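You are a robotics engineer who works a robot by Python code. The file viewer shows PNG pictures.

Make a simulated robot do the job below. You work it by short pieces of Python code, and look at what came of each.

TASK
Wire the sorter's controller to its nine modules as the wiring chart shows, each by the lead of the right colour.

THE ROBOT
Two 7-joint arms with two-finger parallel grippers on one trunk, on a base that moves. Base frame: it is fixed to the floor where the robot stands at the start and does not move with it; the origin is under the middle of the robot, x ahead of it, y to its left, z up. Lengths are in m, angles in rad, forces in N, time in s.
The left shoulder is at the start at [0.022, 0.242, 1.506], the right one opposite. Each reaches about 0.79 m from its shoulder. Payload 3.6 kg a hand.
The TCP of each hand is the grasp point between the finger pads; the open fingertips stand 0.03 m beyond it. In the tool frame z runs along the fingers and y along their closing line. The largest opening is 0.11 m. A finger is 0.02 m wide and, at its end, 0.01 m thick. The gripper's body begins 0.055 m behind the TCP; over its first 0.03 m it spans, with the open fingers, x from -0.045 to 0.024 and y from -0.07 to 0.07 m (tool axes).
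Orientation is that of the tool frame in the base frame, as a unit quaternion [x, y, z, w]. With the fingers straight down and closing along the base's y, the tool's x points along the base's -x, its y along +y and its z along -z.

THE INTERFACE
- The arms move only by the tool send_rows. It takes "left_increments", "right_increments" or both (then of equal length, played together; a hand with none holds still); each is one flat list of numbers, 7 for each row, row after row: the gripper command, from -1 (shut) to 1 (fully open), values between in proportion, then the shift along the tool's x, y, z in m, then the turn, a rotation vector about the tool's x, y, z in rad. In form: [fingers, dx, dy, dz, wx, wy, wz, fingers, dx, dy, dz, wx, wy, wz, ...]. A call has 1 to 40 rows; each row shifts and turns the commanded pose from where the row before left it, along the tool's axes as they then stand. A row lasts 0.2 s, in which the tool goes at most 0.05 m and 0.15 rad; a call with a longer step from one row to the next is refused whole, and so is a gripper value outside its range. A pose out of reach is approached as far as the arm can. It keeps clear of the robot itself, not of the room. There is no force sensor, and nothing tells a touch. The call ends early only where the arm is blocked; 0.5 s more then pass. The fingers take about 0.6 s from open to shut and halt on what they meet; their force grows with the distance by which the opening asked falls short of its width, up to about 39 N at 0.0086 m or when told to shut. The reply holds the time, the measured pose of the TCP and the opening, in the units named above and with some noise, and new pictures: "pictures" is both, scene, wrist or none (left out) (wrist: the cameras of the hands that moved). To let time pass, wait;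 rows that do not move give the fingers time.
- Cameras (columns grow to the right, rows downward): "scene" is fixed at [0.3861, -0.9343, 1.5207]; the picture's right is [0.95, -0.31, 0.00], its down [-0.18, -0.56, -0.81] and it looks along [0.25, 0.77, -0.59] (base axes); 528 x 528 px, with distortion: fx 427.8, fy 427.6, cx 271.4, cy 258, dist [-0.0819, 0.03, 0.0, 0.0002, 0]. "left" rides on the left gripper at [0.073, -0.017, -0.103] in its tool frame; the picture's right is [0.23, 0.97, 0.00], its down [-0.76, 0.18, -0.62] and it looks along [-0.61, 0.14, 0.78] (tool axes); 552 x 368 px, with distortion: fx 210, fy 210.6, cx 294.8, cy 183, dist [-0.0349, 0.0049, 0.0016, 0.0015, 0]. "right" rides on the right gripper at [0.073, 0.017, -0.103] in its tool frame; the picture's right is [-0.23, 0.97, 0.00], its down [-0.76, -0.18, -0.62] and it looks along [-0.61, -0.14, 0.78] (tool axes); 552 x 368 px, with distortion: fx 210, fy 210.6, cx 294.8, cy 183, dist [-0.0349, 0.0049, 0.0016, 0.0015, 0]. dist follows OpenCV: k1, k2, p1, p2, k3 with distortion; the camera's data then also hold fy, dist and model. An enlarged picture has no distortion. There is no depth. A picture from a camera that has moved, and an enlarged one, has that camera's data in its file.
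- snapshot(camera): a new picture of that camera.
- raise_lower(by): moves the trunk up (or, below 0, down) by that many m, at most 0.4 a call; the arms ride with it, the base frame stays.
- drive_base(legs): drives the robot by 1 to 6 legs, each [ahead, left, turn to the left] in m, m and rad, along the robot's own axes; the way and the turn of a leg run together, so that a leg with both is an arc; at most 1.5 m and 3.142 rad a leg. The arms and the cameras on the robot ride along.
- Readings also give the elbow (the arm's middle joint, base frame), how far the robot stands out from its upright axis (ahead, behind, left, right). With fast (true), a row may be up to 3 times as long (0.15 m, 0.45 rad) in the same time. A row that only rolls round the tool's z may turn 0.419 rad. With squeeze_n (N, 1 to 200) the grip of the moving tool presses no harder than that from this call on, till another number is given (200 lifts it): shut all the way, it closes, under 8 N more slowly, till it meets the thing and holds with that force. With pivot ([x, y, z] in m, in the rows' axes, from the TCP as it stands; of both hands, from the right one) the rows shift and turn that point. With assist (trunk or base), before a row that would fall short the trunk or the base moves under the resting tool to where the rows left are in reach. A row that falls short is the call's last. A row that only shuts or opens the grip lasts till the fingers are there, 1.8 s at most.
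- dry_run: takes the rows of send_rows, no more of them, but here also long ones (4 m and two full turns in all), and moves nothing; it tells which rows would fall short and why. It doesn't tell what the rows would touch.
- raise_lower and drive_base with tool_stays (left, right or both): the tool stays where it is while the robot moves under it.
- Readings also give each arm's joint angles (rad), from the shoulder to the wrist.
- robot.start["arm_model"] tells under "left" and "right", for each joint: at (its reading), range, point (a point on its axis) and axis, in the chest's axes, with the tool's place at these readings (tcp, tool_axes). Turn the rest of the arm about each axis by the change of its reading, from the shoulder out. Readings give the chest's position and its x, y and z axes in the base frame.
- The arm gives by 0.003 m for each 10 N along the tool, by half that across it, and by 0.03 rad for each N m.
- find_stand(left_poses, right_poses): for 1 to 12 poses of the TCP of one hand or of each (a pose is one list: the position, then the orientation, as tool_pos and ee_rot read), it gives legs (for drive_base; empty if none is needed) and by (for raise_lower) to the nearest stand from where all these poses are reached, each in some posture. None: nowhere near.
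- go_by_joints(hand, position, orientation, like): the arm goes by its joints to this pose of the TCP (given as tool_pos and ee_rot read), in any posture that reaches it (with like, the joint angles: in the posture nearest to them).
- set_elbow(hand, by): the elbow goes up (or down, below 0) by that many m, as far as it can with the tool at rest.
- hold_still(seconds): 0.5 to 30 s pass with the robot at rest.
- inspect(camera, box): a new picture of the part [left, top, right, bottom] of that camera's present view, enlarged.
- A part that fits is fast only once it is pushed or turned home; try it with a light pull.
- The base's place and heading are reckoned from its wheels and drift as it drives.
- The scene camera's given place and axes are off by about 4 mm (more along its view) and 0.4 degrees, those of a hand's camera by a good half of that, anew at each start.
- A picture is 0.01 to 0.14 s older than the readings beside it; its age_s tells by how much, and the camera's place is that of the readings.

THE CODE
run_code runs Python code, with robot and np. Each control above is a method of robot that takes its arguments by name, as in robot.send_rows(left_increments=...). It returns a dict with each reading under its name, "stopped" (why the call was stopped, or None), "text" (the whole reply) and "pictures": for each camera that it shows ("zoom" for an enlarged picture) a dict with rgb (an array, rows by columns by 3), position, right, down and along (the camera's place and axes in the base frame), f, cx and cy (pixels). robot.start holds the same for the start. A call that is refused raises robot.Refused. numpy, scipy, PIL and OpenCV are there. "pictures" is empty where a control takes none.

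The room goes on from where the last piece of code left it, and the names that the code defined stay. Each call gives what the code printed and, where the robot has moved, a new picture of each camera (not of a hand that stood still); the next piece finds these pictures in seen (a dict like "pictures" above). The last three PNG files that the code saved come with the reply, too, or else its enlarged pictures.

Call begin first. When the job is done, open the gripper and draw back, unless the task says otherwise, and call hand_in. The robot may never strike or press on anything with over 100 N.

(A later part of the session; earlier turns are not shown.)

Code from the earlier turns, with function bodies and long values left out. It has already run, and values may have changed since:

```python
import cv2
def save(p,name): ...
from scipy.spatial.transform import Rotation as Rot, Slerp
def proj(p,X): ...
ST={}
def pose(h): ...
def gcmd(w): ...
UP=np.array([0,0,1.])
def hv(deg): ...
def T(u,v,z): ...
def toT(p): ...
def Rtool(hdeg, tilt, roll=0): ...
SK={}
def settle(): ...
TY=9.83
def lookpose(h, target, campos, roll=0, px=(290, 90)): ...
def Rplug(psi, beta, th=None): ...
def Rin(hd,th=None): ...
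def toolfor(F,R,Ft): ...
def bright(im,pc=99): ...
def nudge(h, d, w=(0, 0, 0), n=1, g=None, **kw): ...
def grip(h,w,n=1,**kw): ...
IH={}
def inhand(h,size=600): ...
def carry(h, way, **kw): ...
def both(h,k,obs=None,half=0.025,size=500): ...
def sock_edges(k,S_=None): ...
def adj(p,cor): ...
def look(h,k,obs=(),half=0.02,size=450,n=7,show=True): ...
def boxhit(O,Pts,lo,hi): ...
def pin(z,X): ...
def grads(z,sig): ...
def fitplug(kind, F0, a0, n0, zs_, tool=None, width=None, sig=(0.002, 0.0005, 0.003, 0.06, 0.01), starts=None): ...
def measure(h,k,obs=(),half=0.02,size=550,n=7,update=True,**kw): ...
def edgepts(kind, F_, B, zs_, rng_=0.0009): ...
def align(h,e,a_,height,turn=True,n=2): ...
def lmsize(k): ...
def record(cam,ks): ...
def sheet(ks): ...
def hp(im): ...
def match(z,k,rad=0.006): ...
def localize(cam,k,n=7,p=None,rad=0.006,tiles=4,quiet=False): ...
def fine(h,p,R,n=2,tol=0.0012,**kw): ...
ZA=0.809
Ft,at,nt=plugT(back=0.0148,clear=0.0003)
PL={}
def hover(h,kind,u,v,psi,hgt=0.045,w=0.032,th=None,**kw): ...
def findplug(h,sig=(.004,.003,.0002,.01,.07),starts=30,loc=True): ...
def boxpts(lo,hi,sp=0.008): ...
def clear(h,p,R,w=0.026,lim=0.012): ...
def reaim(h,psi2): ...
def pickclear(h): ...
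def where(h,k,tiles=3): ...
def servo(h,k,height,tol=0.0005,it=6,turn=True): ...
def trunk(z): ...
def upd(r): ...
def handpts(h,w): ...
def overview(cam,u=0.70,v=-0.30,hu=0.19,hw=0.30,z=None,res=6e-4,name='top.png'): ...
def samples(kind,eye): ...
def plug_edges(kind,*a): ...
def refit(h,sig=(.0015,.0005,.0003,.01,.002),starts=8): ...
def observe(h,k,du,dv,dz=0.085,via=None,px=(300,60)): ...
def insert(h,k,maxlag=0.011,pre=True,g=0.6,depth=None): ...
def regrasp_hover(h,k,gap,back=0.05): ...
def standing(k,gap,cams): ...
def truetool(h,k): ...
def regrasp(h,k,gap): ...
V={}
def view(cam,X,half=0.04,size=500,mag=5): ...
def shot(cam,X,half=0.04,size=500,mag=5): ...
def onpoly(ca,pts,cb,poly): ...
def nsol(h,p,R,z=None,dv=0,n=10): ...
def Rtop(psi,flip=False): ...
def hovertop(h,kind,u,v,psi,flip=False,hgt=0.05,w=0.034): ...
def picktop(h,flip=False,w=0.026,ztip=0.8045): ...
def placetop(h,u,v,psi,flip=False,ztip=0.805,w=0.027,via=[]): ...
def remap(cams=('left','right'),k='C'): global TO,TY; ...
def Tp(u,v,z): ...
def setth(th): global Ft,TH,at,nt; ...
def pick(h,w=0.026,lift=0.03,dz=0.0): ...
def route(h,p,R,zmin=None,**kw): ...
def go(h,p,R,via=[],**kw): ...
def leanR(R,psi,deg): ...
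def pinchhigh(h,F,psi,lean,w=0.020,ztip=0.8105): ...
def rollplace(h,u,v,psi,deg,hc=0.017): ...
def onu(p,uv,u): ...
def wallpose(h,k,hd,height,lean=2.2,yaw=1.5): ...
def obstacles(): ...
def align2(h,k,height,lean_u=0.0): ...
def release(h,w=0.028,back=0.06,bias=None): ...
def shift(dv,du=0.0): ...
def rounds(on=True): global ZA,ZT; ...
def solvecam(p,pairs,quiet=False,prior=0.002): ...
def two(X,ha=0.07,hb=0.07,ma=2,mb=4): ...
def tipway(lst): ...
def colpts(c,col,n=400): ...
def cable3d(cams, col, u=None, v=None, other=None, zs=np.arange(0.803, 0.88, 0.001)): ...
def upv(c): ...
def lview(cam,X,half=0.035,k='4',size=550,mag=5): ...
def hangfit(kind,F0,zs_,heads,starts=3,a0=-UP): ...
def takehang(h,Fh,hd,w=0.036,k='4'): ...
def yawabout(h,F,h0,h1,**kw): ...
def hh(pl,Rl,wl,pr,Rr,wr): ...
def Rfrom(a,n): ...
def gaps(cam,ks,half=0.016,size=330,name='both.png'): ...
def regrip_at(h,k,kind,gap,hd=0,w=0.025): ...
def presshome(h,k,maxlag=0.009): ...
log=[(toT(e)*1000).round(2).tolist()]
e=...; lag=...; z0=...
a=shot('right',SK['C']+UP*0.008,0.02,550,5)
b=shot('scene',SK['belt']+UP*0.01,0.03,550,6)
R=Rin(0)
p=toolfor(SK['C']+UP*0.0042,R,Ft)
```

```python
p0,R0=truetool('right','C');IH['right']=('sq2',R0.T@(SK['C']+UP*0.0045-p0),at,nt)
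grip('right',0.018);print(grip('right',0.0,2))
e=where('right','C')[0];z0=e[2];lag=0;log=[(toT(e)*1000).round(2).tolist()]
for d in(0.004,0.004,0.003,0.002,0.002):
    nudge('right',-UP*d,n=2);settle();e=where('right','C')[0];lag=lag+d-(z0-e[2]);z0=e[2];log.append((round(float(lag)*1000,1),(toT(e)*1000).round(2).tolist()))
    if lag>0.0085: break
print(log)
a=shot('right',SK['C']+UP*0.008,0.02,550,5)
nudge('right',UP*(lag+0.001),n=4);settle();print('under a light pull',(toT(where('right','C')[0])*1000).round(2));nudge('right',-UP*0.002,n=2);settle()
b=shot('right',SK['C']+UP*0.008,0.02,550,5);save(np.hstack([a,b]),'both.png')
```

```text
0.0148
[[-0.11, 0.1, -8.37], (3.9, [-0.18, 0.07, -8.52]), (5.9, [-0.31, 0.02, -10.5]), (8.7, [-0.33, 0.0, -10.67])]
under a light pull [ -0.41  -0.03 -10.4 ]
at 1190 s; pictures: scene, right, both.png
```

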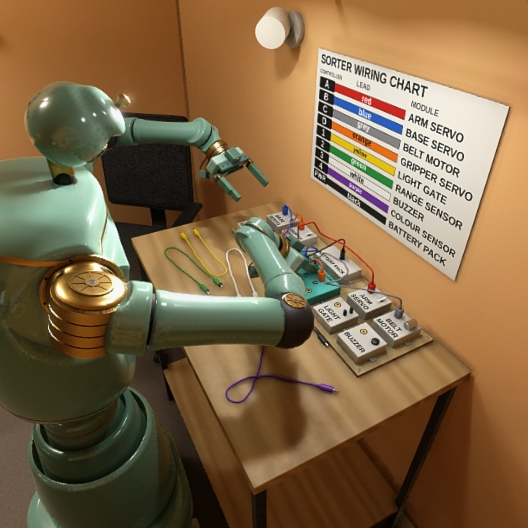

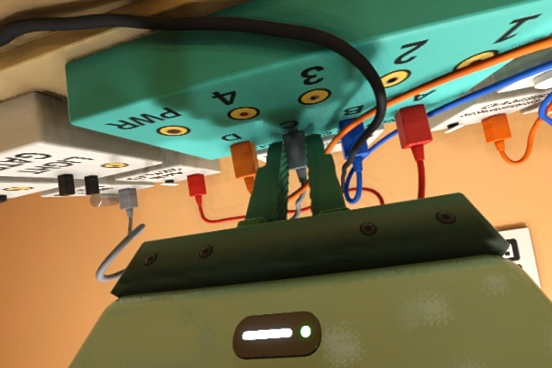

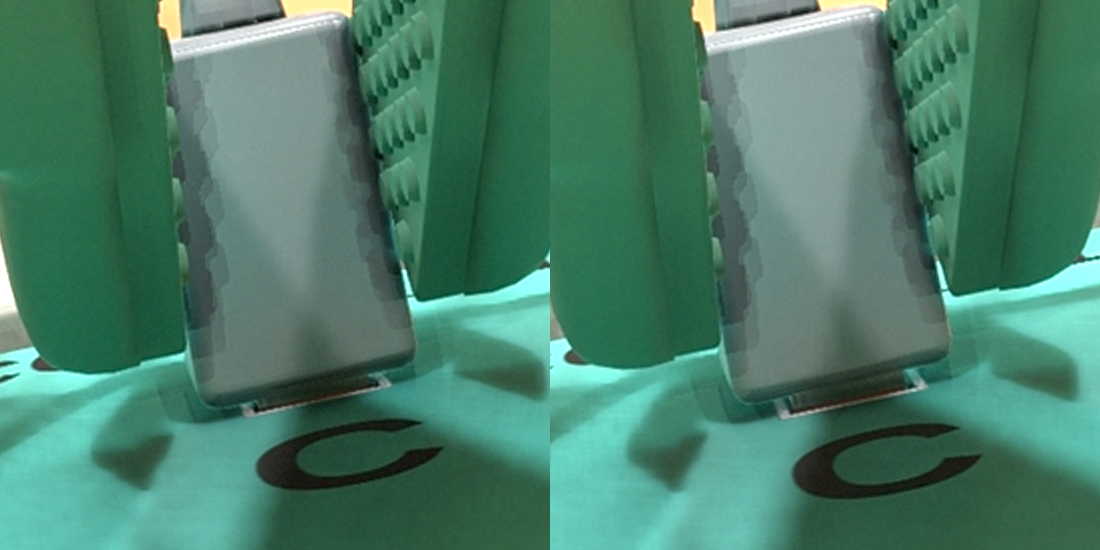

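```python
release('right',0.024,back=0.09)
R=Rin(0);p=toolfor(SK['belt']+T(-0.075,0.005,0.045),R,Ft)
print(clear('right',p,R,0.11,0.02))
_=route('right',p,R,zmin=1.0,g=gcmd(0.11))
gaps('right',['arm','belt'],size=450)
```

```text
[]
right at [ 0.7205 -0.4842  0.9153] err [-2.8  0.5  2.3] [-0.06  0.03 -0.02] q [1.339, 0.901, -1.199, 1.97, 0.991, -1.44, 1.491]
  loc right 6 shift [ 0.1 -0.2  1.5] turn [-0.12 -0.14  0.11] px 0.34
at 1200 s; pictures: scene, right, both.png
```

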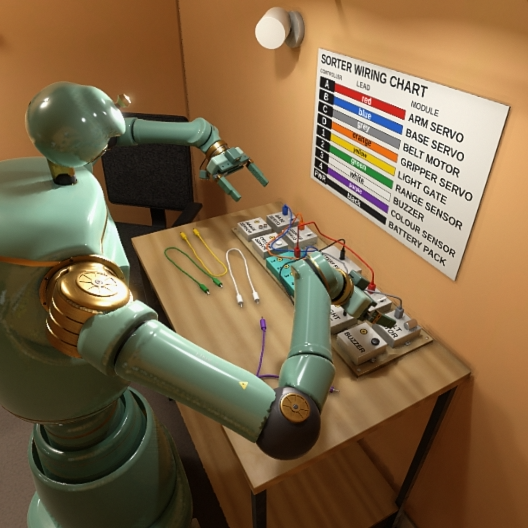

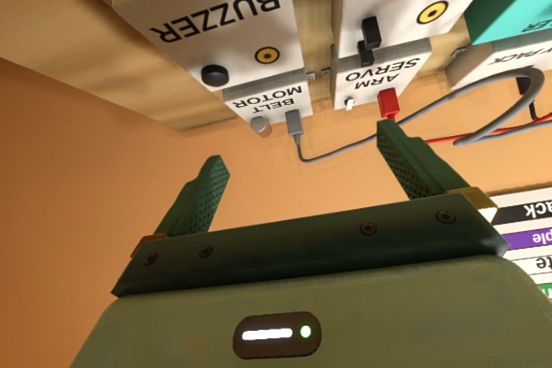

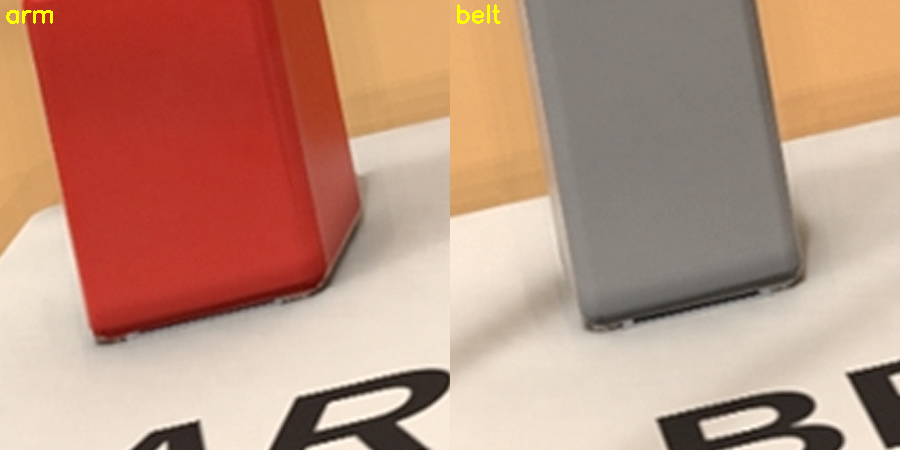

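```python
R=Rin(0);p=toolfor(SK['C']+UP*0.002,R,Ft)
nudge('right',-pose('right')[1][:,2]*0.05,n=3);settle()
_=route('right',p-R[:,2]*0.09,R,zmin=0.96,g=gcmd(0.025))
regrip_at('right','C','sq2',0.002)
grip('right',0.018);print(grip('right',0.0,2))
e=where('right','C')[0];z0=e[2];lag=0;log=[(toT(e)*1000).round(2).tolist()]
for i in range(12):
    d=0.002;nudge('right',UP*d,n=2);settle();e=where('right','C')[0];lag=lag+d-(e[2]-z0);z0=e[2];log.append((round(float(lag)*1000,1),(toT(e)*1000).round(2).tolist()))
    if e[2]>0.004 or lag>0.0075: break
print(log,ST['right_width'])
a=shot('right',SK['C']+UP*0.008,0.02,550,5);b=shot('left',SK['C']+UP*0.008,0.025,550,6);save(np.hstack([a,b]),'both.png')
```

```text
right at [ 0.6486 -0.2544  0.9297] err [1.  1.  0.6] [-0.16  0.02 -0.07] q [1.473, 0.278, -1.403, 1.986, 1.197, -2.175, 2.227]
[('fing', 'plugC', np.float64(5.5)), ('fing', 'ctrl', np.float64(6.7)), ('fing', 'reliefC', np.float64(8.5)), ('fing', 'plugD', np.float64(9.5)), ('fing', 'plugB', np.float64(9.5)), ('fing', 'reliefD', np.float64(11.1)), ('fing', 'reliefB', np.float64(11.1))]
right at [ 0.6682 -0.255   0.9095] err [-1.9 -0.2  0.1] [-0.16  0.02 -0.07] q [1.456, 0.279, -1.436, 1.897, 1.086, -2.026, 2.131]
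right at [ 0.6957 -0.2551  0.8891] err [ 2.9  0.5 -0.6] [-0.06  0.03 -0.02] q [1.442, 0.272, -1.454, 1.784, 0.988, -1.873, 2.025]
off [-0.7 -0.1 -0.7]
off [-0.3 -0.4 -0.1]
0.015
[[-0.06, -0.04, -11.53], (2.0, [-0.12, -0.1, -11.51]), (2.1, [-0.04, -0.17, -9.65]), (2.7, [0.03, -0.19, -8.28]), (0.1, [-0.0, -0.19, -3.63]), (-0.4, [-0.32, -0.23, -1.13]), (-1.0, [-0.16, -1.77, 1.44]), (-0.8, [-0.11, -0.86, 3.31]), (-1.5, [-1.26, -0.53, 5.97])] 0.015
at 1224 s; pictures: scene, right, both.png
```

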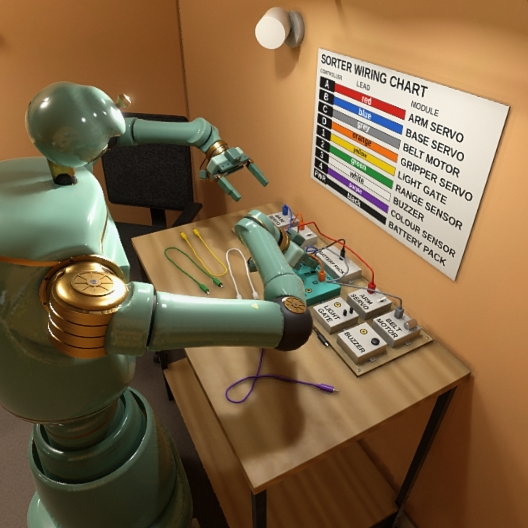

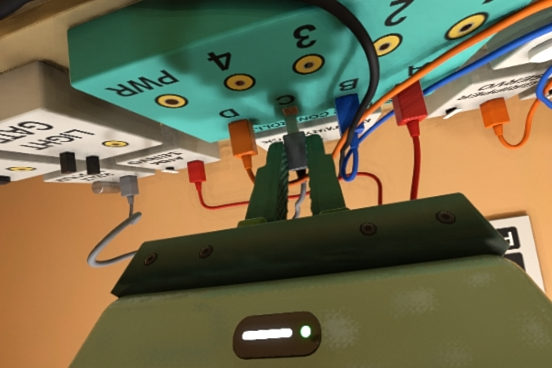

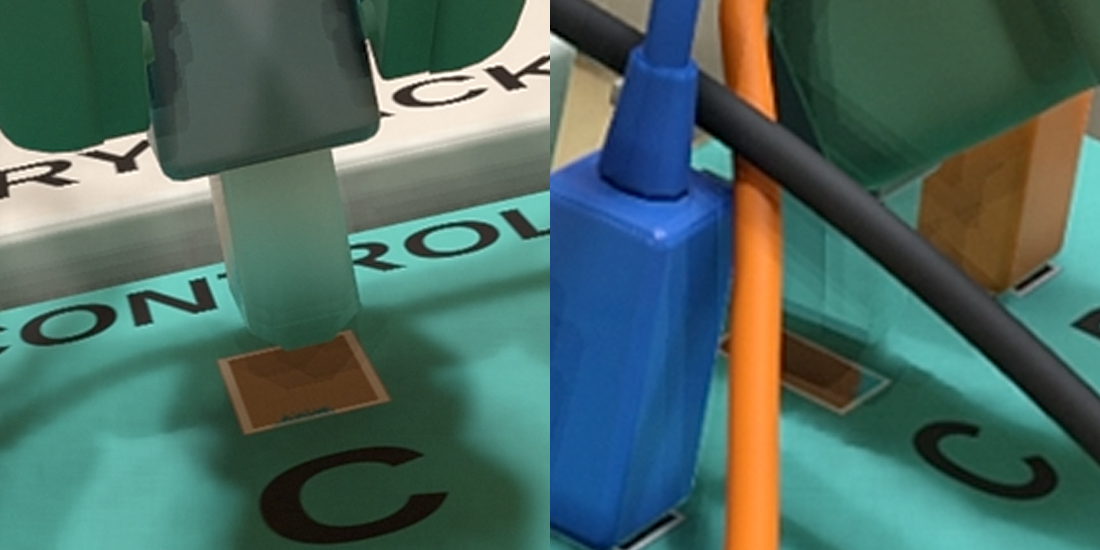

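```python
refit('right',sig=(.0015,.0005,.001,.02,.003))
ok=insert('right','C');print(ok)
_=look('right','C',['left'])
```

```text
fit 0.582 [ 0.65 -0.16 -1.67] [-0.   0.1]
  fit 0.582 [ 0.49 -0.2  -1.2 ] [0.2 0.1]
  fit 0.582 [ 0.51 -0.19 -1.26] [0.2 0.1]
in hand a,y,n [19.2 -0.1  5.3]
[('pre', [1.4, -0.7, 7.2], [0.001, -0.006]), (0.0, [-0.1, -0.4, 4.2]), (0.0, [0.1, 0.2, 0.7]), (2.1, [-0.3, 0.4, -0.2]), (4.9, [-0.3, 0.3, -0.3]), (6.0, [-0.3, 0.2, -0.3]), (6.0, [-0.0, 0.2, -0.3]), (6.0, [0.1, 0.5, -0.3]), (2.6, [1.8, -0.2, -3.7]), (3.9, [1.6, -0.2, -6.5]), (6.2, [1.7, -0.2, -8.2]), (6.0, [1.7, -0.2, -12.4]), (7.8, [1.8, -0.2, -12.5])]
lag 7.8 deepest -12.5 under a light pull [  1.48  -0.21 -12.27]
True
  loc right 15 shift [-0.2 -0.1 -0.5] turn [-0.1   0.02  0.02] px 0.48
tip - socket [  1.57  -0.23 -12.26] axis [ 0.004 -0.    -1.   ] n [-1.     0.002 -0.004]
  loc left 18 shift [-1.6  0.8  0. ] turn [-0.16 -0.02  0.09] px 0.13
at 1241 s; pictures: scene, right, held.png, both.png
```

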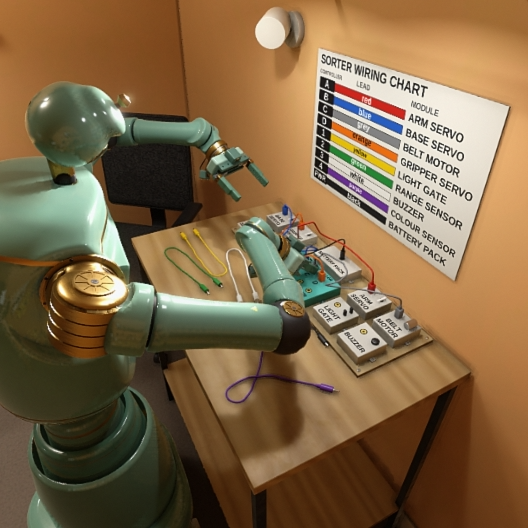

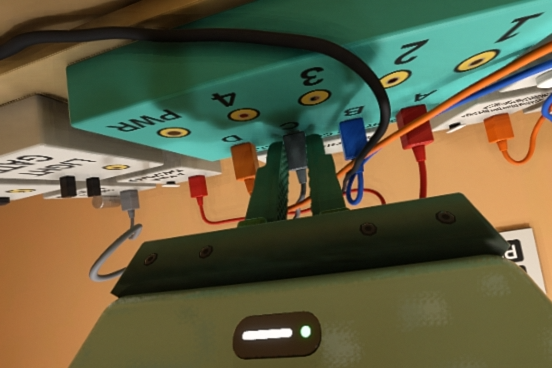

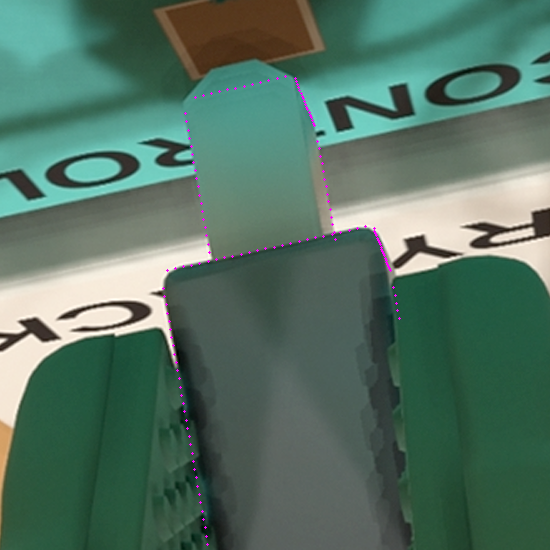

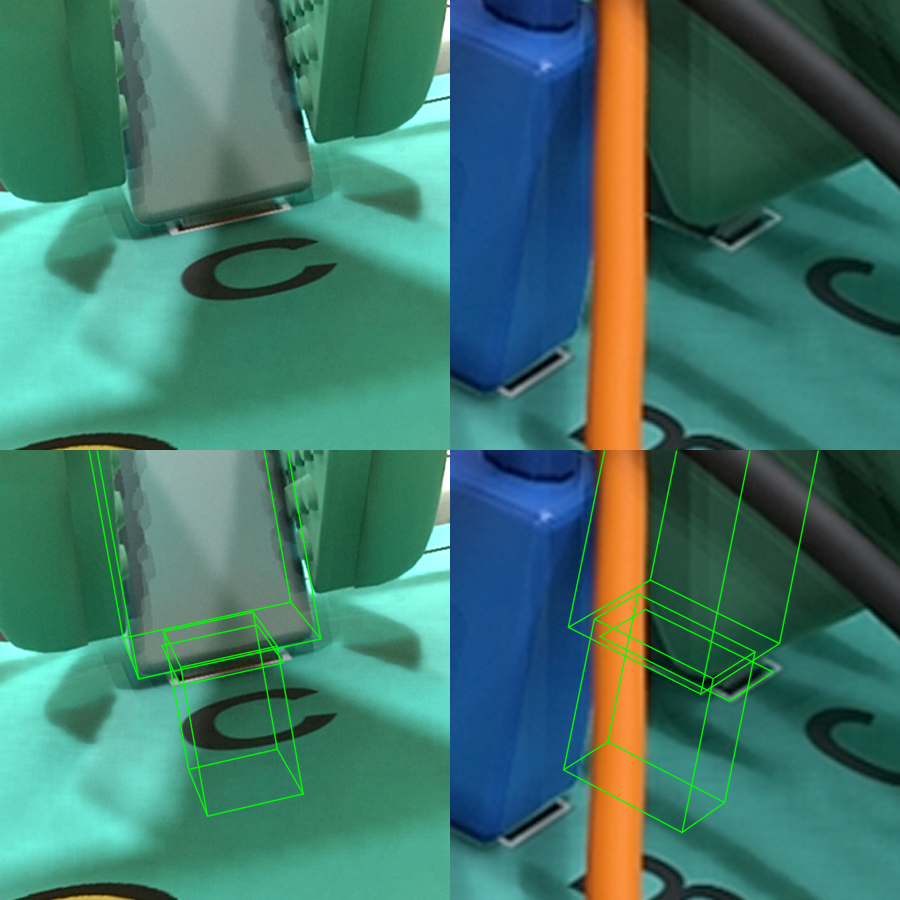

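```python
release('right',0.024,back=0.08)
R=Rin(0);p=toolfor(SK['C']+T(-0.075,0.0,0.022),R,Ft)
print(clear('right',p,R,0.11,0.02))
go('right',p,R,via=[(pose('right')[0]+T(-0.02,0,0.0),R)],g=gcmd(0.11));settle()
gaps('right',['B','C','D'],half=0.012,size=440)
```

```text
[]
right at [ 0.6404 -0.2549  0.8891] err [-0.   0.3 -0.9] [-0.19 -0.34 -0.23] q [1.407, 0.286, -1.48, 1.976, 1.061, -2.096, 2.227]
  loc right 19 shift [-0.1  0.5  0.8] turn [ 0.01 -0.2   0.02] px 0.22
at 1248 s; pictures: scene, right, both.png
```

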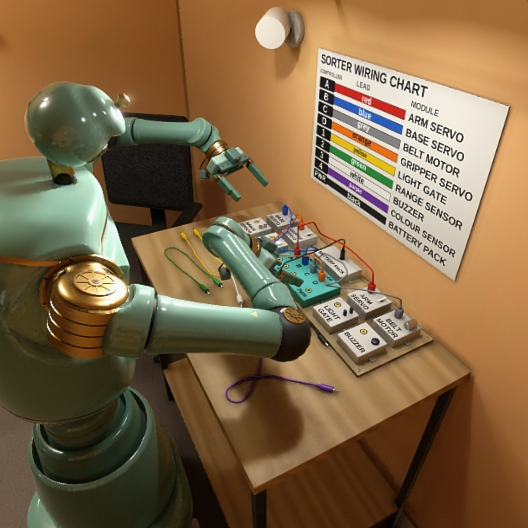

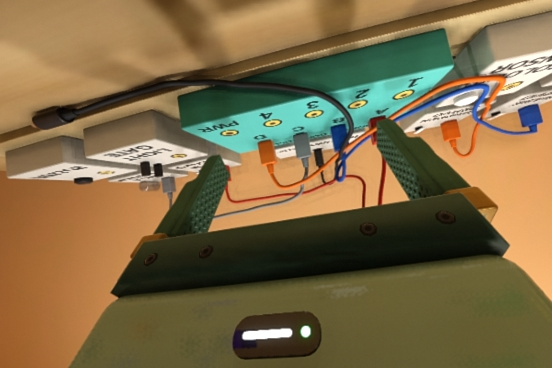

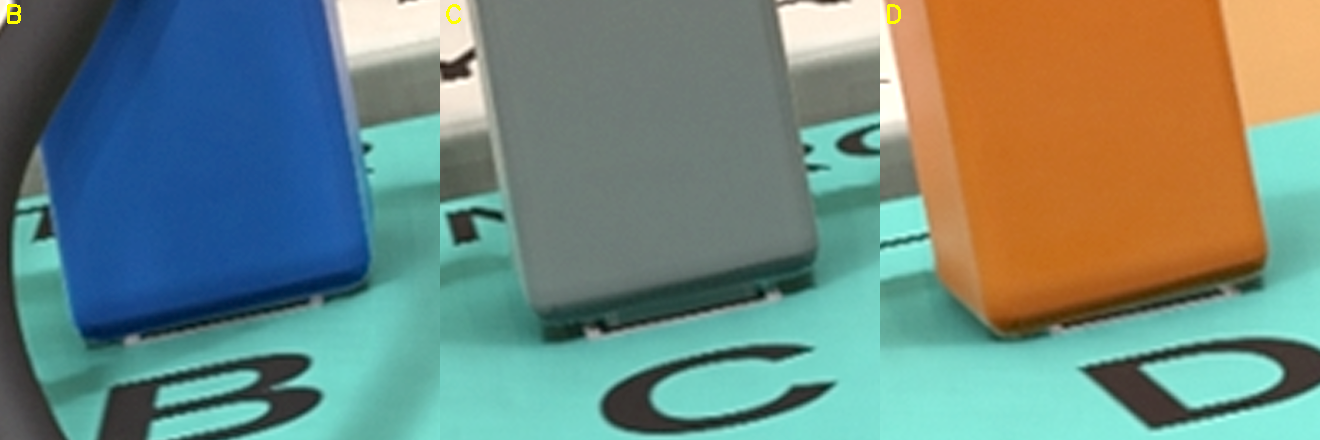

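```python
def pressonly(h,k,maxlag=0.0095):
    grip(h,0.018);wd=grip(h,0.0,2)
    e=where(h,k)[0];z0=e[2];lag=0;log=[round(float(z0)*1000,2)]
    for d in(0.004,0.003,0.0025,0.002,0.002):
        nudge(h,-UP*d,n=2);settle();z=where(h,k)[0][2];lag=lag+d-(z0-z);z0=z;log.append((round(float(lag)*1000,1),round(float(z)*1000,2)))
        if lag>maxlag-0.0008: break
    nudge(h,UP*(lag-0.001),n=4);settle();print('width',wd,log,'relaxed',round(where(h,k)[0][2]*1000,2))
regrip_at('right','C','sq2',0.0012)
pressonly('right','C')
release('right',0.024,back=0.08)
R=Rin(0);p=toolfor(SK['C']+T(-0.075,0.0,0.022),R,Ft)
go('right',p,R,via=[(pose('right')[0]+T(-0.02,0,0.0),R)],g=gcmd(0.11));settle()
gaps('right',['B','C','D'],half=0.012,size=440)
```

```text
[('fing', 'plugC', np.float64(5.5)), ('fing', 'ctrl', np.float64(5.9)), ('fing', 'reliefC', np.float64(8.5)), ('fing', 'plugD', np.float64(9.5)), ('fing', 'plugB', np.float64(9.5)), ('fing', 'reliefD', np.float64(11.1)), ('fing', 'reliefB', np.float64(11.1))]
right at [ 0.6706 -0.2561  0.9068] err [ 0.7 -0.8 -1.8] [ 0.19  0.05 -0.29] q [1.45, 0.283, -1.433, 1.895, 1.073, -2.016, 2.126]
right at [ 0.6924 -0.253   0.8899] err [-0.7  2.   1. ] [-0.22  0.23  0.3 ] q [1.442, 0.269, -1.45, 1.789, 0.997, -1.883, 2.025]
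off [-1.4  0.7 -0.9]
off [0.3 0.5 0.1]
width 0.0147 [-11.78, (3.8, -11.98), (6.6, -12.18), (8.9, -12.33)] relaxed -12.25
right at [ 0.641  -0.2555  0.8914] err [ 0.7 -0.2  1.4] [-0.36  0.21  0.61] q [1.414, 0.295, -1.475, 1.984, 1.075, -2.089, 2.213]
  loc right 25 shift [ 0.1 -0.1 -0.4] turn [ 0.   -0.13  0.08] px 0.25
at 1269 s; pictures: scene, both.png
```

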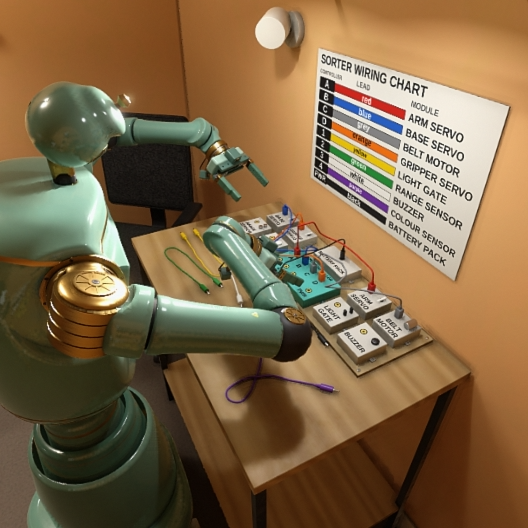

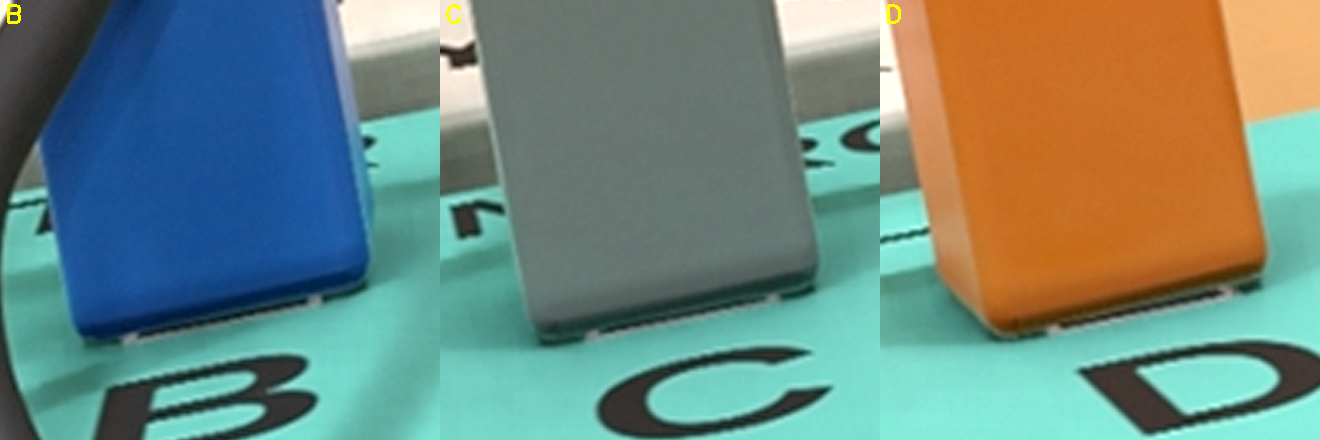

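```python
nudge('right',T(-0.04,-0.03,0.07),n=4);settle()
go('left',T(0.56,0.02,1.03),Rtool(-60,35));settle()
trunk(1.2)
for psi in(-110,-130,-150,-170):
    R=Rplug(psi,0);p=toolfor(T(0.56,-0.44,ZA),R,Ft)
    print(psi,clear('right',p,R,0.026,0.012),[(z,np.round(nsol('right',p,R,z=z,n=6)[:1],1).tolist()) for z in(1.15,1.22,1.3)])
hovertop('right','bar',0.644,-0.459,-90,hgt=0.055,w=0.03)
```

```text
left at [0.5619 0.0191 1.0299] err [ 2.  -0.5 -0.1] [0.04 0.23 0.43] q [2.068, 1.389, -1.581, 2.21, 2.264, -1.358, 0.19]
chest [ 0.1568 -0.2318  1.1958]
-110 [('fing', 'table', np.float64(1.4))] [(1.15, []), (1.22, [[0.6, -0.3, -0.2, 1.1, 0.4, -2.8, 0.1]]), (1.3, [])]
-130 [('fing', 'table', np.float64(1.4))] [(1.15, [[1.5, 0.3, -1.7, 1.2, 2.6, -2.7, 1.3]]), (1.22, [[1.1, 0.1, -1.3, 0.8, 2.1, -2.8, 1.0]]), (1.3, [])]
-150 [('fing', 'table', np.float64(1.4)), ('box', 'lightm', np.float64(10.4))] [(1.15, [[1.4, 0.3, -1.6, 1.1, 2.7, -2.8, 1.5]]), (1.22, [[1.4, -0.0, -2.3, 0.5, 2.8, -2.1, 0.7]]), (1.3, [])]
-170 [('fing', 'table', np.float64(1.4)), ('box', 'lightm', np.float64(5.2))] [(1.15, [[1.6, 0.3, -1.9, 1.0, 2.8, -2.3, 1.3]]), (1.22, []), (1.3, [])]
right at [ 0.6465 -0.4459  0.8877] err [ 2.6 -0.5 -1.1] [ 0.07  0.09 -0.17] q [1.368, 0.6, -1.407, 1.44, 1.868, -1.815, -0.195]
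  fit 0.621 [-0.19  1.54 -0.06] [ 0.4 -2. ]
  fit 0.620 [-0.19  1.54 -0.07] [ 0.3 -2. ]
  fit 0.620 [-0.17  1.53 -0.02] [ 0.5 -2.1]
plug [ 0.6455 -0.4588  0.8077] -92.0
at 1279 s; pictures: scene, right, left, plug.png
```

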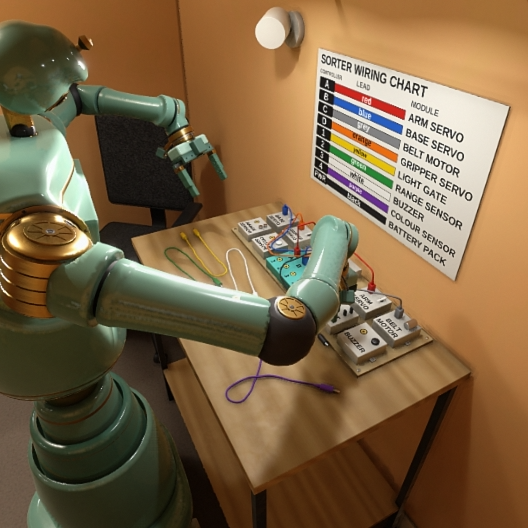

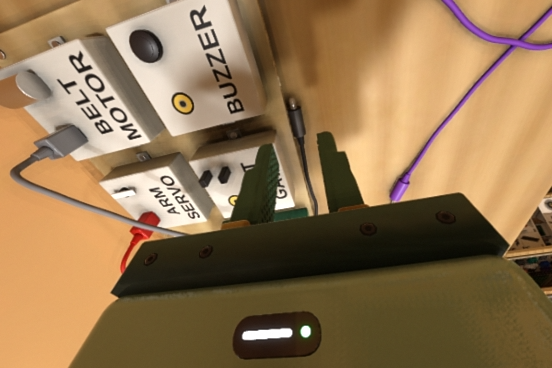

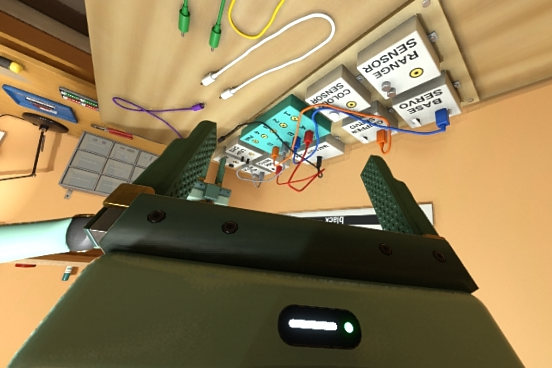

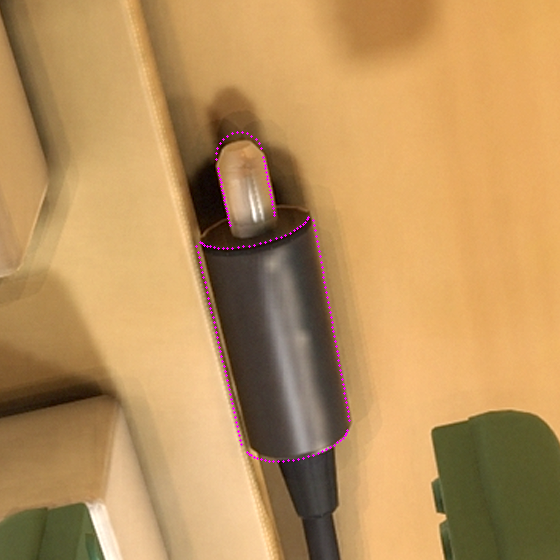

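```python
X=T(0.645,-0.355,0.815)
go('right',T(0.64,-0.355,0.895),Rtool(90,0),g=gcmd(0.016));settle()
p_,R_=lookpose('left',X,X+T(-0.20,0.22,0.14),roll=180,px=(300,60));print(toT(p_),hh(p_,R_,0.11,*pose('right'),0.02))
_=route('left',p_,R_,zmin=1.0,g=1)
V['right']=lview('right',X,0.06,'PWR',600,2.5);V['left']=lview('left',X,0.07,'PWR',600,4)
save(np.hstack([bright(V[c]['rgb']) for c in('right','left')]),'both.png')
for v in(-0.32,-0.335,-0.35,-0.365,-0.38,-0.40): print(cable3d([V['right'],V['left']],'black',v=v,other=np.arange(0.63,0.66,0.0005),zs=np.arange(0.802,0.84,0.0005)))
```

```text
right at [ 0.6364 -0.3564  0.8951] err [-3.3 -2.   0.1] [-0.16 -0.01 -0.26] q [1.405, 0.412, -1.456, 1.429, 1.878, -1.843, 0.0]
[ 0.5389 -0.2209  0.9594] (80.6, 'fing', 'body')
left at [ 0.5392 -0.2219  0.9603] err [ 0.5 -0.9  0.9] [ 0.36 -0.34 -0.17] q [1.333, 0.721, -1.656, 2.272, 0.567, -0.977, 1.353]
  loc right 8 shift [-0.6  0.8  0.1] turn [0.15 0.06 0.11] px 0.24
  loc left 20 shift [-2.   1.9 -0.4] turn [-0.14  0.03  0.15] px 0.17
(array([ 0.6595, -0.32  ,  0.803 ]), 137.5)
(array([ 0.646, -0.335,  0.807]), 103.1)
(array([ 0.647, -0.35 ,  0.804]), 124.5)
(array([ 0.6475, -0.365 ,  0.8055]), 112.2)
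(array([ 0.648, -0.38 ,  0.805]), 93.5)
(array([ 0.647, -0.4  ,  0.806]), 127.0)
at 1285 s; pictures: scene, right, left, both.png
```

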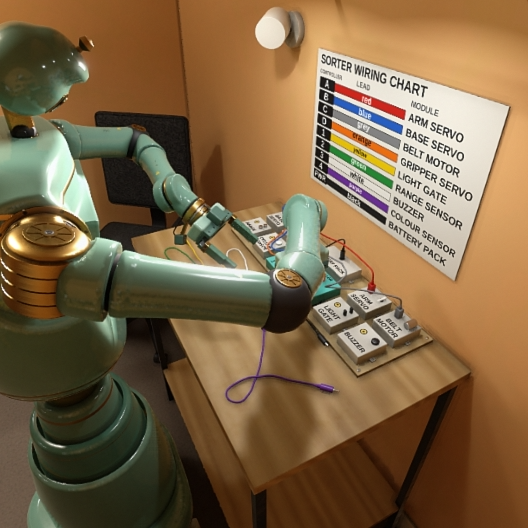

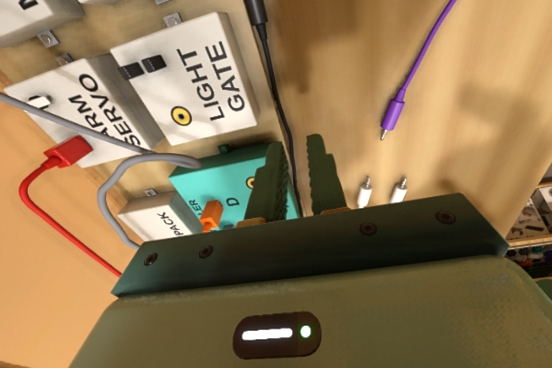

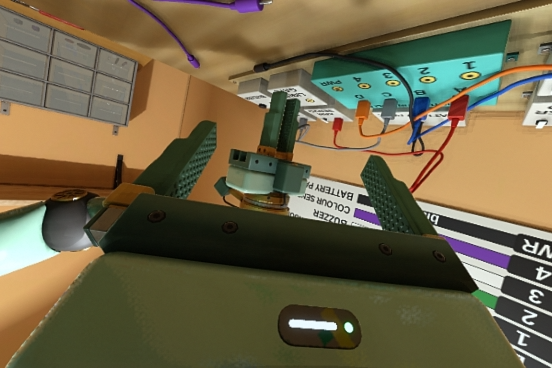

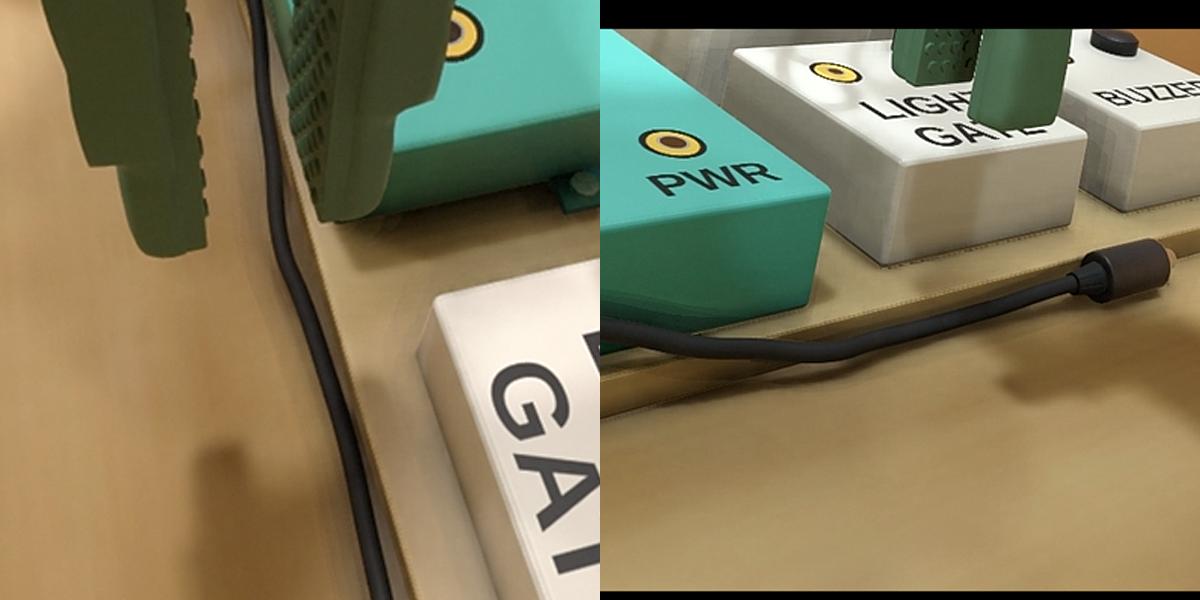

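```python
for psi in(130,150,170):
    R=Rplug(psi,0);p=toolfor(T(0.56,-0.40,ZA),R,Ft)
    print(psi,clear('right',p,R,0.026,0.015),[(z,np.round(nsol('right',p,R,z=z,n=6)[:1],1).tolist()) for z in(1.15,1.22,1.3)])
go('left',T(0.53,-0.08,1.0),Rtool(-60,40));settle()
go('right',T(0.63,-0.44,0.90),Rtool(88,0));settle()
kind,F,psi=PL['right'];print(toT(F),psi)
pinchhigh('right',F,psi,14,w=0.020,ztip=0.8092)
save(shot('right',F+UP*0.02,0.04,500,3),'a.png')
```

```text
130 [('fing', 'table', np.float64(1.4))] [(1.15, [[1.0, 0.6, -0.8, 1.3, 2.4, -2.2, 2.2]]), (1.22, []), (1.3, [[1.0, 0.0, 0.5, 0.2, 0.7, -2.1, 1.3]])]
150 [('fing', 'table', np.float64(1.4)), ('box', 'lightm', np.float64(10.4))] [(1.15, [[1.1, 0.4, -0.9, 1.1, 2.6, -2.5, 2.1]]), (1.22, []), (1.3, [])]
170 [('fing', 'table', np.float64(1.4)), ('box', 'lightm', np.float64(5.2))] [(1.15, []), (1.22, [[1.2, 0.0, -1.0, 0.3, 2.1, -2.5, 1.4]]), (1.3, [])]
left at [ 0.5288 -0.0805  0.9996] err [-1.1 -0.7 -0.4] [-0.38 -0.02 -0.1 ] q [1.848, 1.152, -1.923, 2.334, 1.503, -0.787, 0.449]
right at [ 0.6295 -0.4382  0.9035] err [-0.8  1.7  3.5] [0.16 0.01 0.36] q [1.393, 0.63, -1.421, 1.541, 1.899, -1.841, -0.086]
[ 0.6455 -0.4588  0.8078] -92.03346971339681
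[ 0.2418 -0.0086 -0.9703] [('fing', 'lightm', np.float64(-1.8)), ('fing', 'table', np.float64(4.0)), ('fing', 'plate', np.float64(4.6))]
right at [ 0.6404 -0.4456  0.8733] err [ 1.7  0.3 -0. ] [-0.05  0.24 -0.2 ] q [1.276, 0.696, -1.4, 1.667, 1.513, -1.621, -0.087]
right at [ 0.6382 -0.4464  0.86  ] err [-0.4 -0.9  9.7] [ 0.2  -1.37 -0.03] q [1.241, 0.693, -1.401, 1.662, 1.443, -1.576, -0.096]
[ -0.   -1.9 -11. ]
[  0.5  -1.7 -10.4]
STOPPED stopped in row 1 (right hand): the arm was blocked; the commanded pose is now the measured one
[ -2.7  -0.8 -11.7]
STOPPED stopped in row 3 (right hand): the arm was blocked; the commanded pose is now the measured one
tips [ 0.655  -0.4451  0.8338]
0.0 0.0
at 1300 s; pictures: scene, right, left, a.png
```

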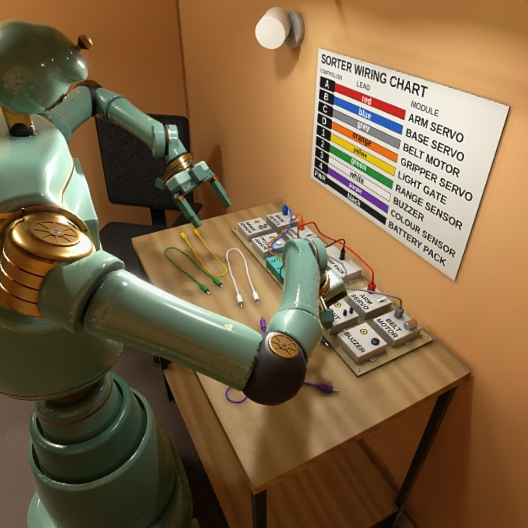

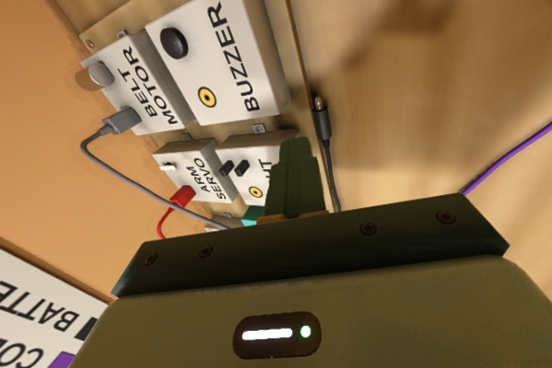

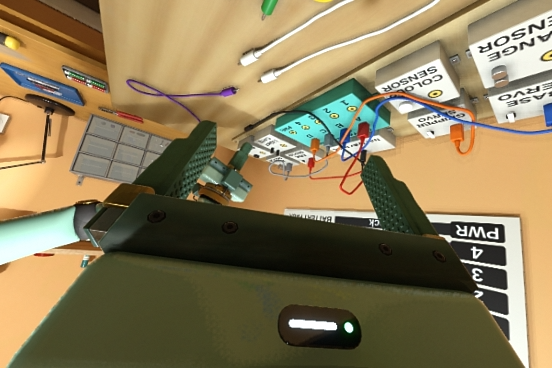

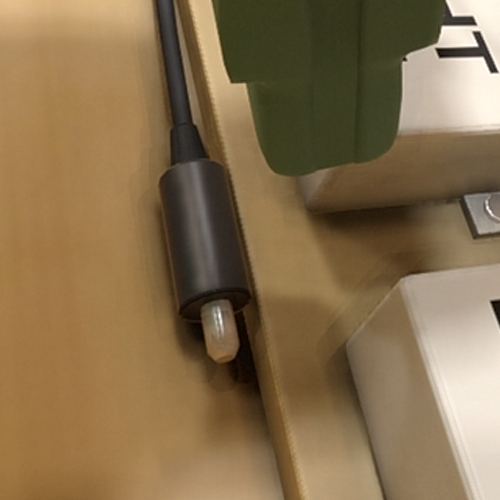

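```python
_nudge0=nudge
def nudge(h,d,w=(0,0,0),n=1,g=None,**kw):
    r=_nudge0(h,d,w,n,g,**kw)
    if r['stopped']: raise RuntimeError('nudge stopped: '+r['stopped'])
    return r
def pinchhigh(h,F,psi,lean,w=0.018,ztip=0.8088,back=0.011,doit=True):
    R=leanR(Rtop(psi),psi,lean);tp=F-hv(TY+psi)*back;tp[2]=ztip;p=tp-R[:,2]*0.03;z=R[:,2]
    cl=[clear(h,p-z*s,R,w,0.006) for s in(0.04,0.03,0.02,0.01,0)];print(cl)
    if any(c[2]<1.5 for x in cl for c in x): print('TOO CLOSE');return
    if not doit: return
    go(h,p-z*0.045,R,g=gcmd(w));settle()
    for s in(0.045,0.032,0.02,0.01,0.004,0):
        p0,R0=truetool(h,F);nudge(h,p-z*s-p0,n=3);settle()
        p0,R0=truetool(h,F);d=p-z*s-p0;print(s,(toT(d)*1000).round(1))
        if np.linalg.norm(d)>0.004: print('LAG, backing off');nudge(h,-z*0.03,n=3);settle();return
    grip(h,0.015);wd=grip(h,0,2);nudge(h,-z*0.025,n=4);settle();print(wd,ST[h+'_width']);return True
nudge('right',T(-0.02,0,0.02),n=3);settle()
for k in('light','buzz','PWR'): localize('right',k,n=3)
kind,F,psi=PL['right'];pinchhigh('right',F,psi,19,doit=False)
save(shot('right',SK['light']+T(-0.03,-0.03,0),0.06,600,2),'a.png')
```

```text
loc right 9 shift [-1.2 -0.9 -0.1] turn [0.01 0.   0.14] px 0.27
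  loc right 9 shift [-1.2 -0.9 -0. ] turn [0.   0.01 0.14] px 0.27
  loc right 9 shift [-1.2 -0.9 -0.1] turn [0.01 0.   0.14] px 0.27
[[], [], [], [('fing', 'lightm', np.float64(3.1))], [('fing', 'lightm', np.float64(-0.2)), ('fing', 'table', np.float64(2.1)), ('fing', 'plate', np.float64(4.7))]]
TOO CLOSE
at 1302 s; pictures: scene, right, a.png
```

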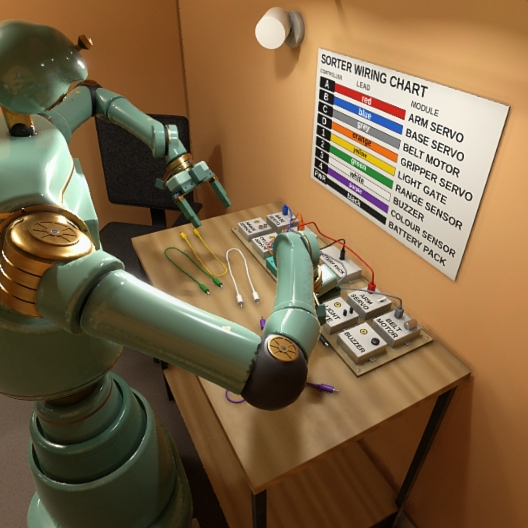

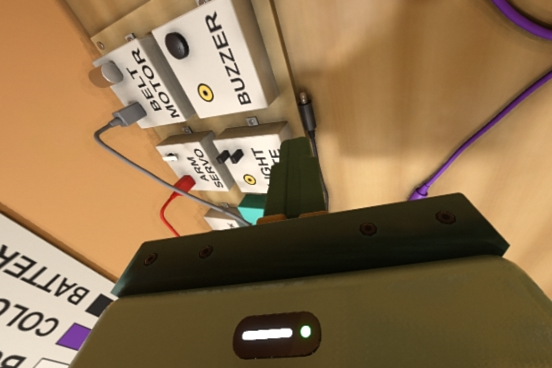

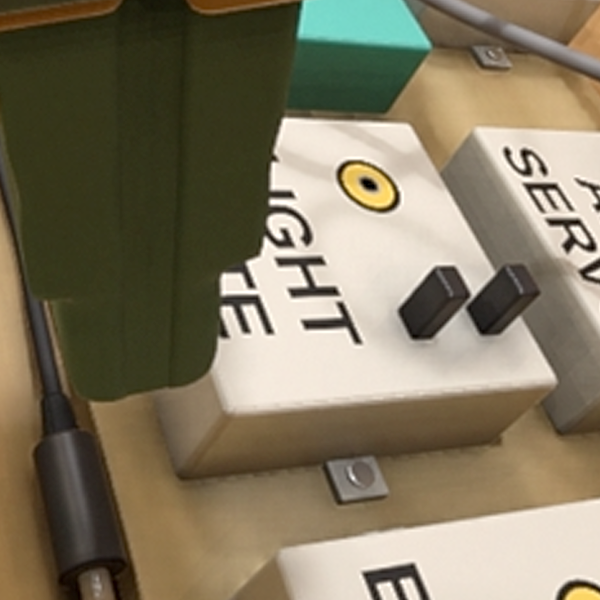

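```python
go('right',T(0.628,-0.45,0.89),Rtool(88,0),g=gcmd(0.03));settle()
X=T(0.655,-0.455,0.81);c=lview('right',X,0.03,'buzz',560,4)
F2,a2,n2,im=fitplug('bar',PL['right'][1],hv(TY-92),UP,[c],sig=(.002,.002,.0002,.01,.05),starts=10);print(toT(F2),toT(a2))
for (u,v) in[(0.666,-0.444),(0.666,-0.468)]:
    for z in(0.808,0.8375): cv2.circle(im,tuple(int(x) for x in proj(c,T(u,v,z))),4,(0,255,0),1)
cv2.line(im,*[tuple(int(x) for x in proj(c,T(0.651,v,0.808))) for v in(-0.43,-0.48)],(0,255,0),1)
save(im,'a.png')
F=np.r_[F2[:2],ZA]
for bk,du in[(0.003,-0.001),(0.004,-0.001),(0.006,-0.0015)]: pinchhigh('right',F+T(du,0,0),-91,19,w=0.0185,back=bk,doit=False)
```

```text
right at [ 0.6276 -0.4487  0.8902] err [-0.6  1.2  0.2] [0.46 0.36 0.2 ] q [1.353, 0.658, -1.405, 1.541, 1.873, -1.815, -0.126]
  loc right 8 shift [-0.4  1.2 -0.6] turn [0.03 0.09 0.24] px 0.25
  fit 0.585 [-1.33 -0.76 -0.08] [ 0.5 -0.6]
  fit 0.585 [-1.3  -0.77 -0.02] [ 0.5 -0.6]
  fit 0.585 [-1.33 -0.76 -0.09] [ 0.5 -0.6]
[ 0.6448 -0.4575  0.8077] [-0.0453 -0.9989  0.0094]
[[], [], [], [('fing', 'lightm', np.float64(5.3))], [('fing', 'table', np.float64(2.1)), ('fing', 'lightm', np.float64(2.5)), ('fing', 'plate', np.float64(4.8)), ('fing', 'buzzm', np.float64(4.8))]]
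[[], [], [], [('fing', 'lightm', np.float64(5.1))], [('fing', 'lightm', np.float64(1.9)), ('fing', 'table', np.float64(2.1)), ('fing', 'plate', np.float64(4.8)), ('fing', 'buzzm', np.float64(5.7))]]
[[], [], [], [('fing', 'lightm', np.float64(5.5))], [('fing', 'table', np.float64(2.1)), ('fing', 'lightm', np.float64(2.3)), ('fing', 'plate', np.float64(4.8))]]
at 1303 s; pictures: scene, right, a.png
```

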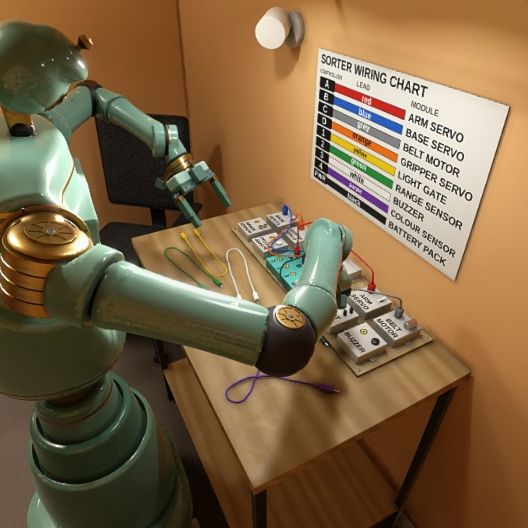

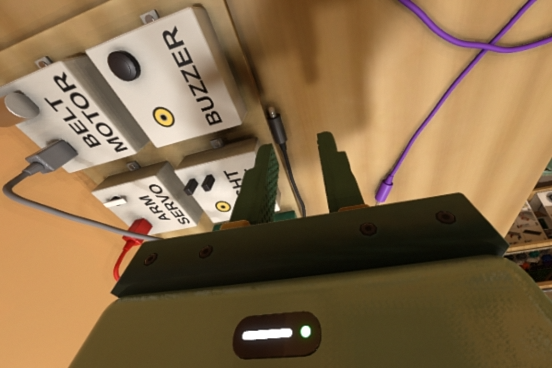

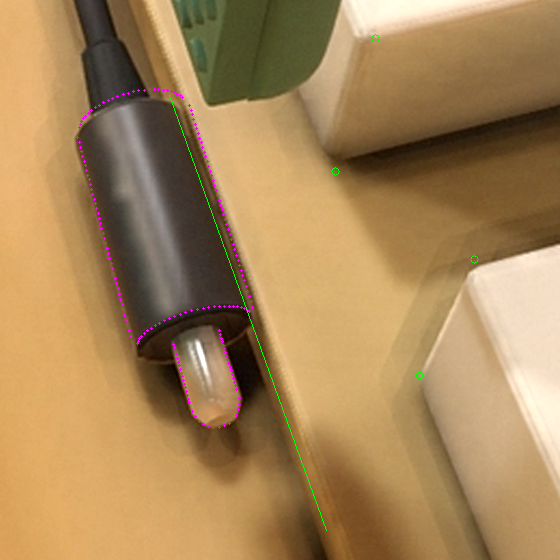

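```python
ok=pinchhigh('right',F+T(-0.0011,0,0),-91,19,w=0.0185,back=0.005);print(ok)
save(shot('right',F+UP*0.025,0.035,500,3),'a.png')
```

```text
[[], [], [], [('fing', 'lightm', np.float64(5.1))], [('fing', 'lightm', np.float64(1.9)), ('fing', 'table', np.float64(2.1)), ('fing', 'plate', np.float64(4.8))]]
right at [ 0.6196 -0.4537  0.8806] err [ 0.5 -1.7  0.9] [-0.18 -0.03 -0.39] q [1.239, 0.787, -1.393, 1.841, 1.393, -1.602, -0.016]
0.045 [-0.  -0.7  0.1]
0.032 [0.2 1.9 0.1]
0.02 [ 0.3 -0.9  0.4]
0.01 [-0.2  0.4  0.7]
0.004 [ 0.1 -0.1 -0.3]
0 [ 0.7 -1.1  0.1]
0.0106 0.0106
True
at 1317 s; pictures: scene, right, a.png
```

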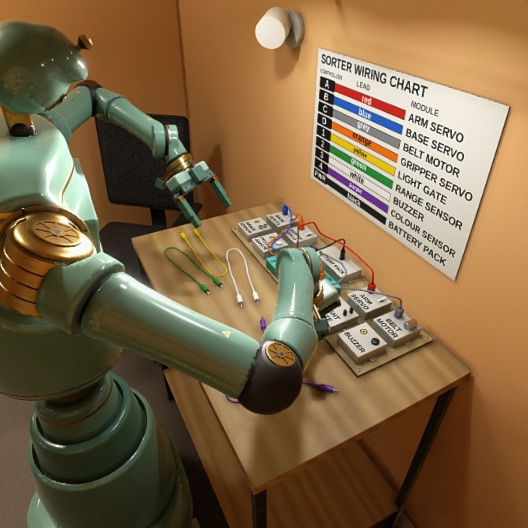

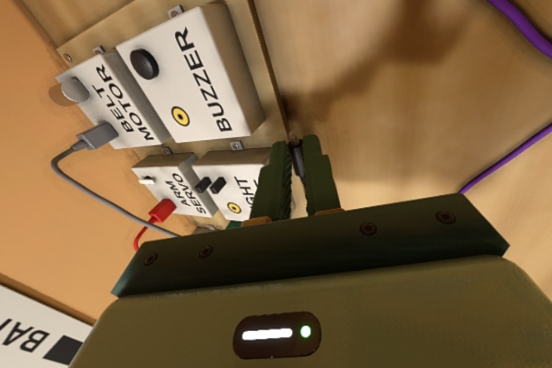

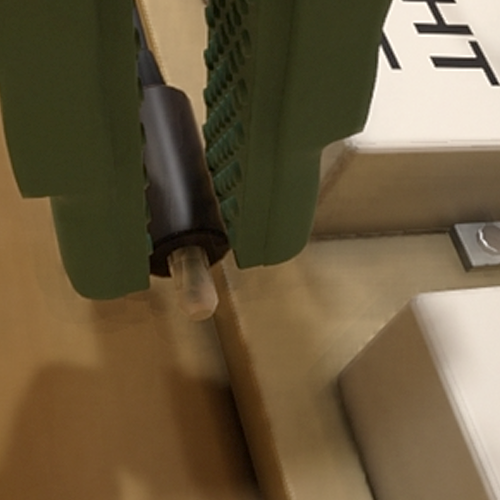

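```python
def topw(u,v,psi,z,back=0.005): return (T(u,v,z+0.03)-hv(TY+psi)*back,Rtop(psi))
W=[topw(0.60,-0.455,-100,0.835),topw(0.575,-0.445,-140,0.83),topw(0.56,-0.425,-180,0.828),topw(0.553,-0.402,-218,0.825)]
print([clear('right',*w,0.012,0.012) for w in W])
go('right',*W[-1],via=W[:-1],step=0.012,ang=0.1);settle()
p,R=topw(0.553,-0.402,-218,0.8095)
p0,R0=truetool('right','light');nudge('right',p-p0,n=4);settle();p0,R0=truetool('right','light');print((toT(p-p0)*1000).round(1))
grip('right',0.024,2);nudge('right',UP*0.05,n=5);settle();settle()
overview('right',u=0.58,v=-0.38,hu=0.08,hw=0.12,z=0.807,res=0.0003,name='top.png')
```

```text
[[], [], [], []]
right at [ 0.555  -0.4048  0.8555] err [-1.9 -0.1  0.5] [-0.19  0.17  0.4 ] q [1.372, 0.672, -1.609, 1.806, 1.756, -1.672, 2.307]
FEW LANDMARKS right ['PWR_0']
[-0.4 -0.8 -3.3]
at 1330 s; pictures: scene, right, top.png
```

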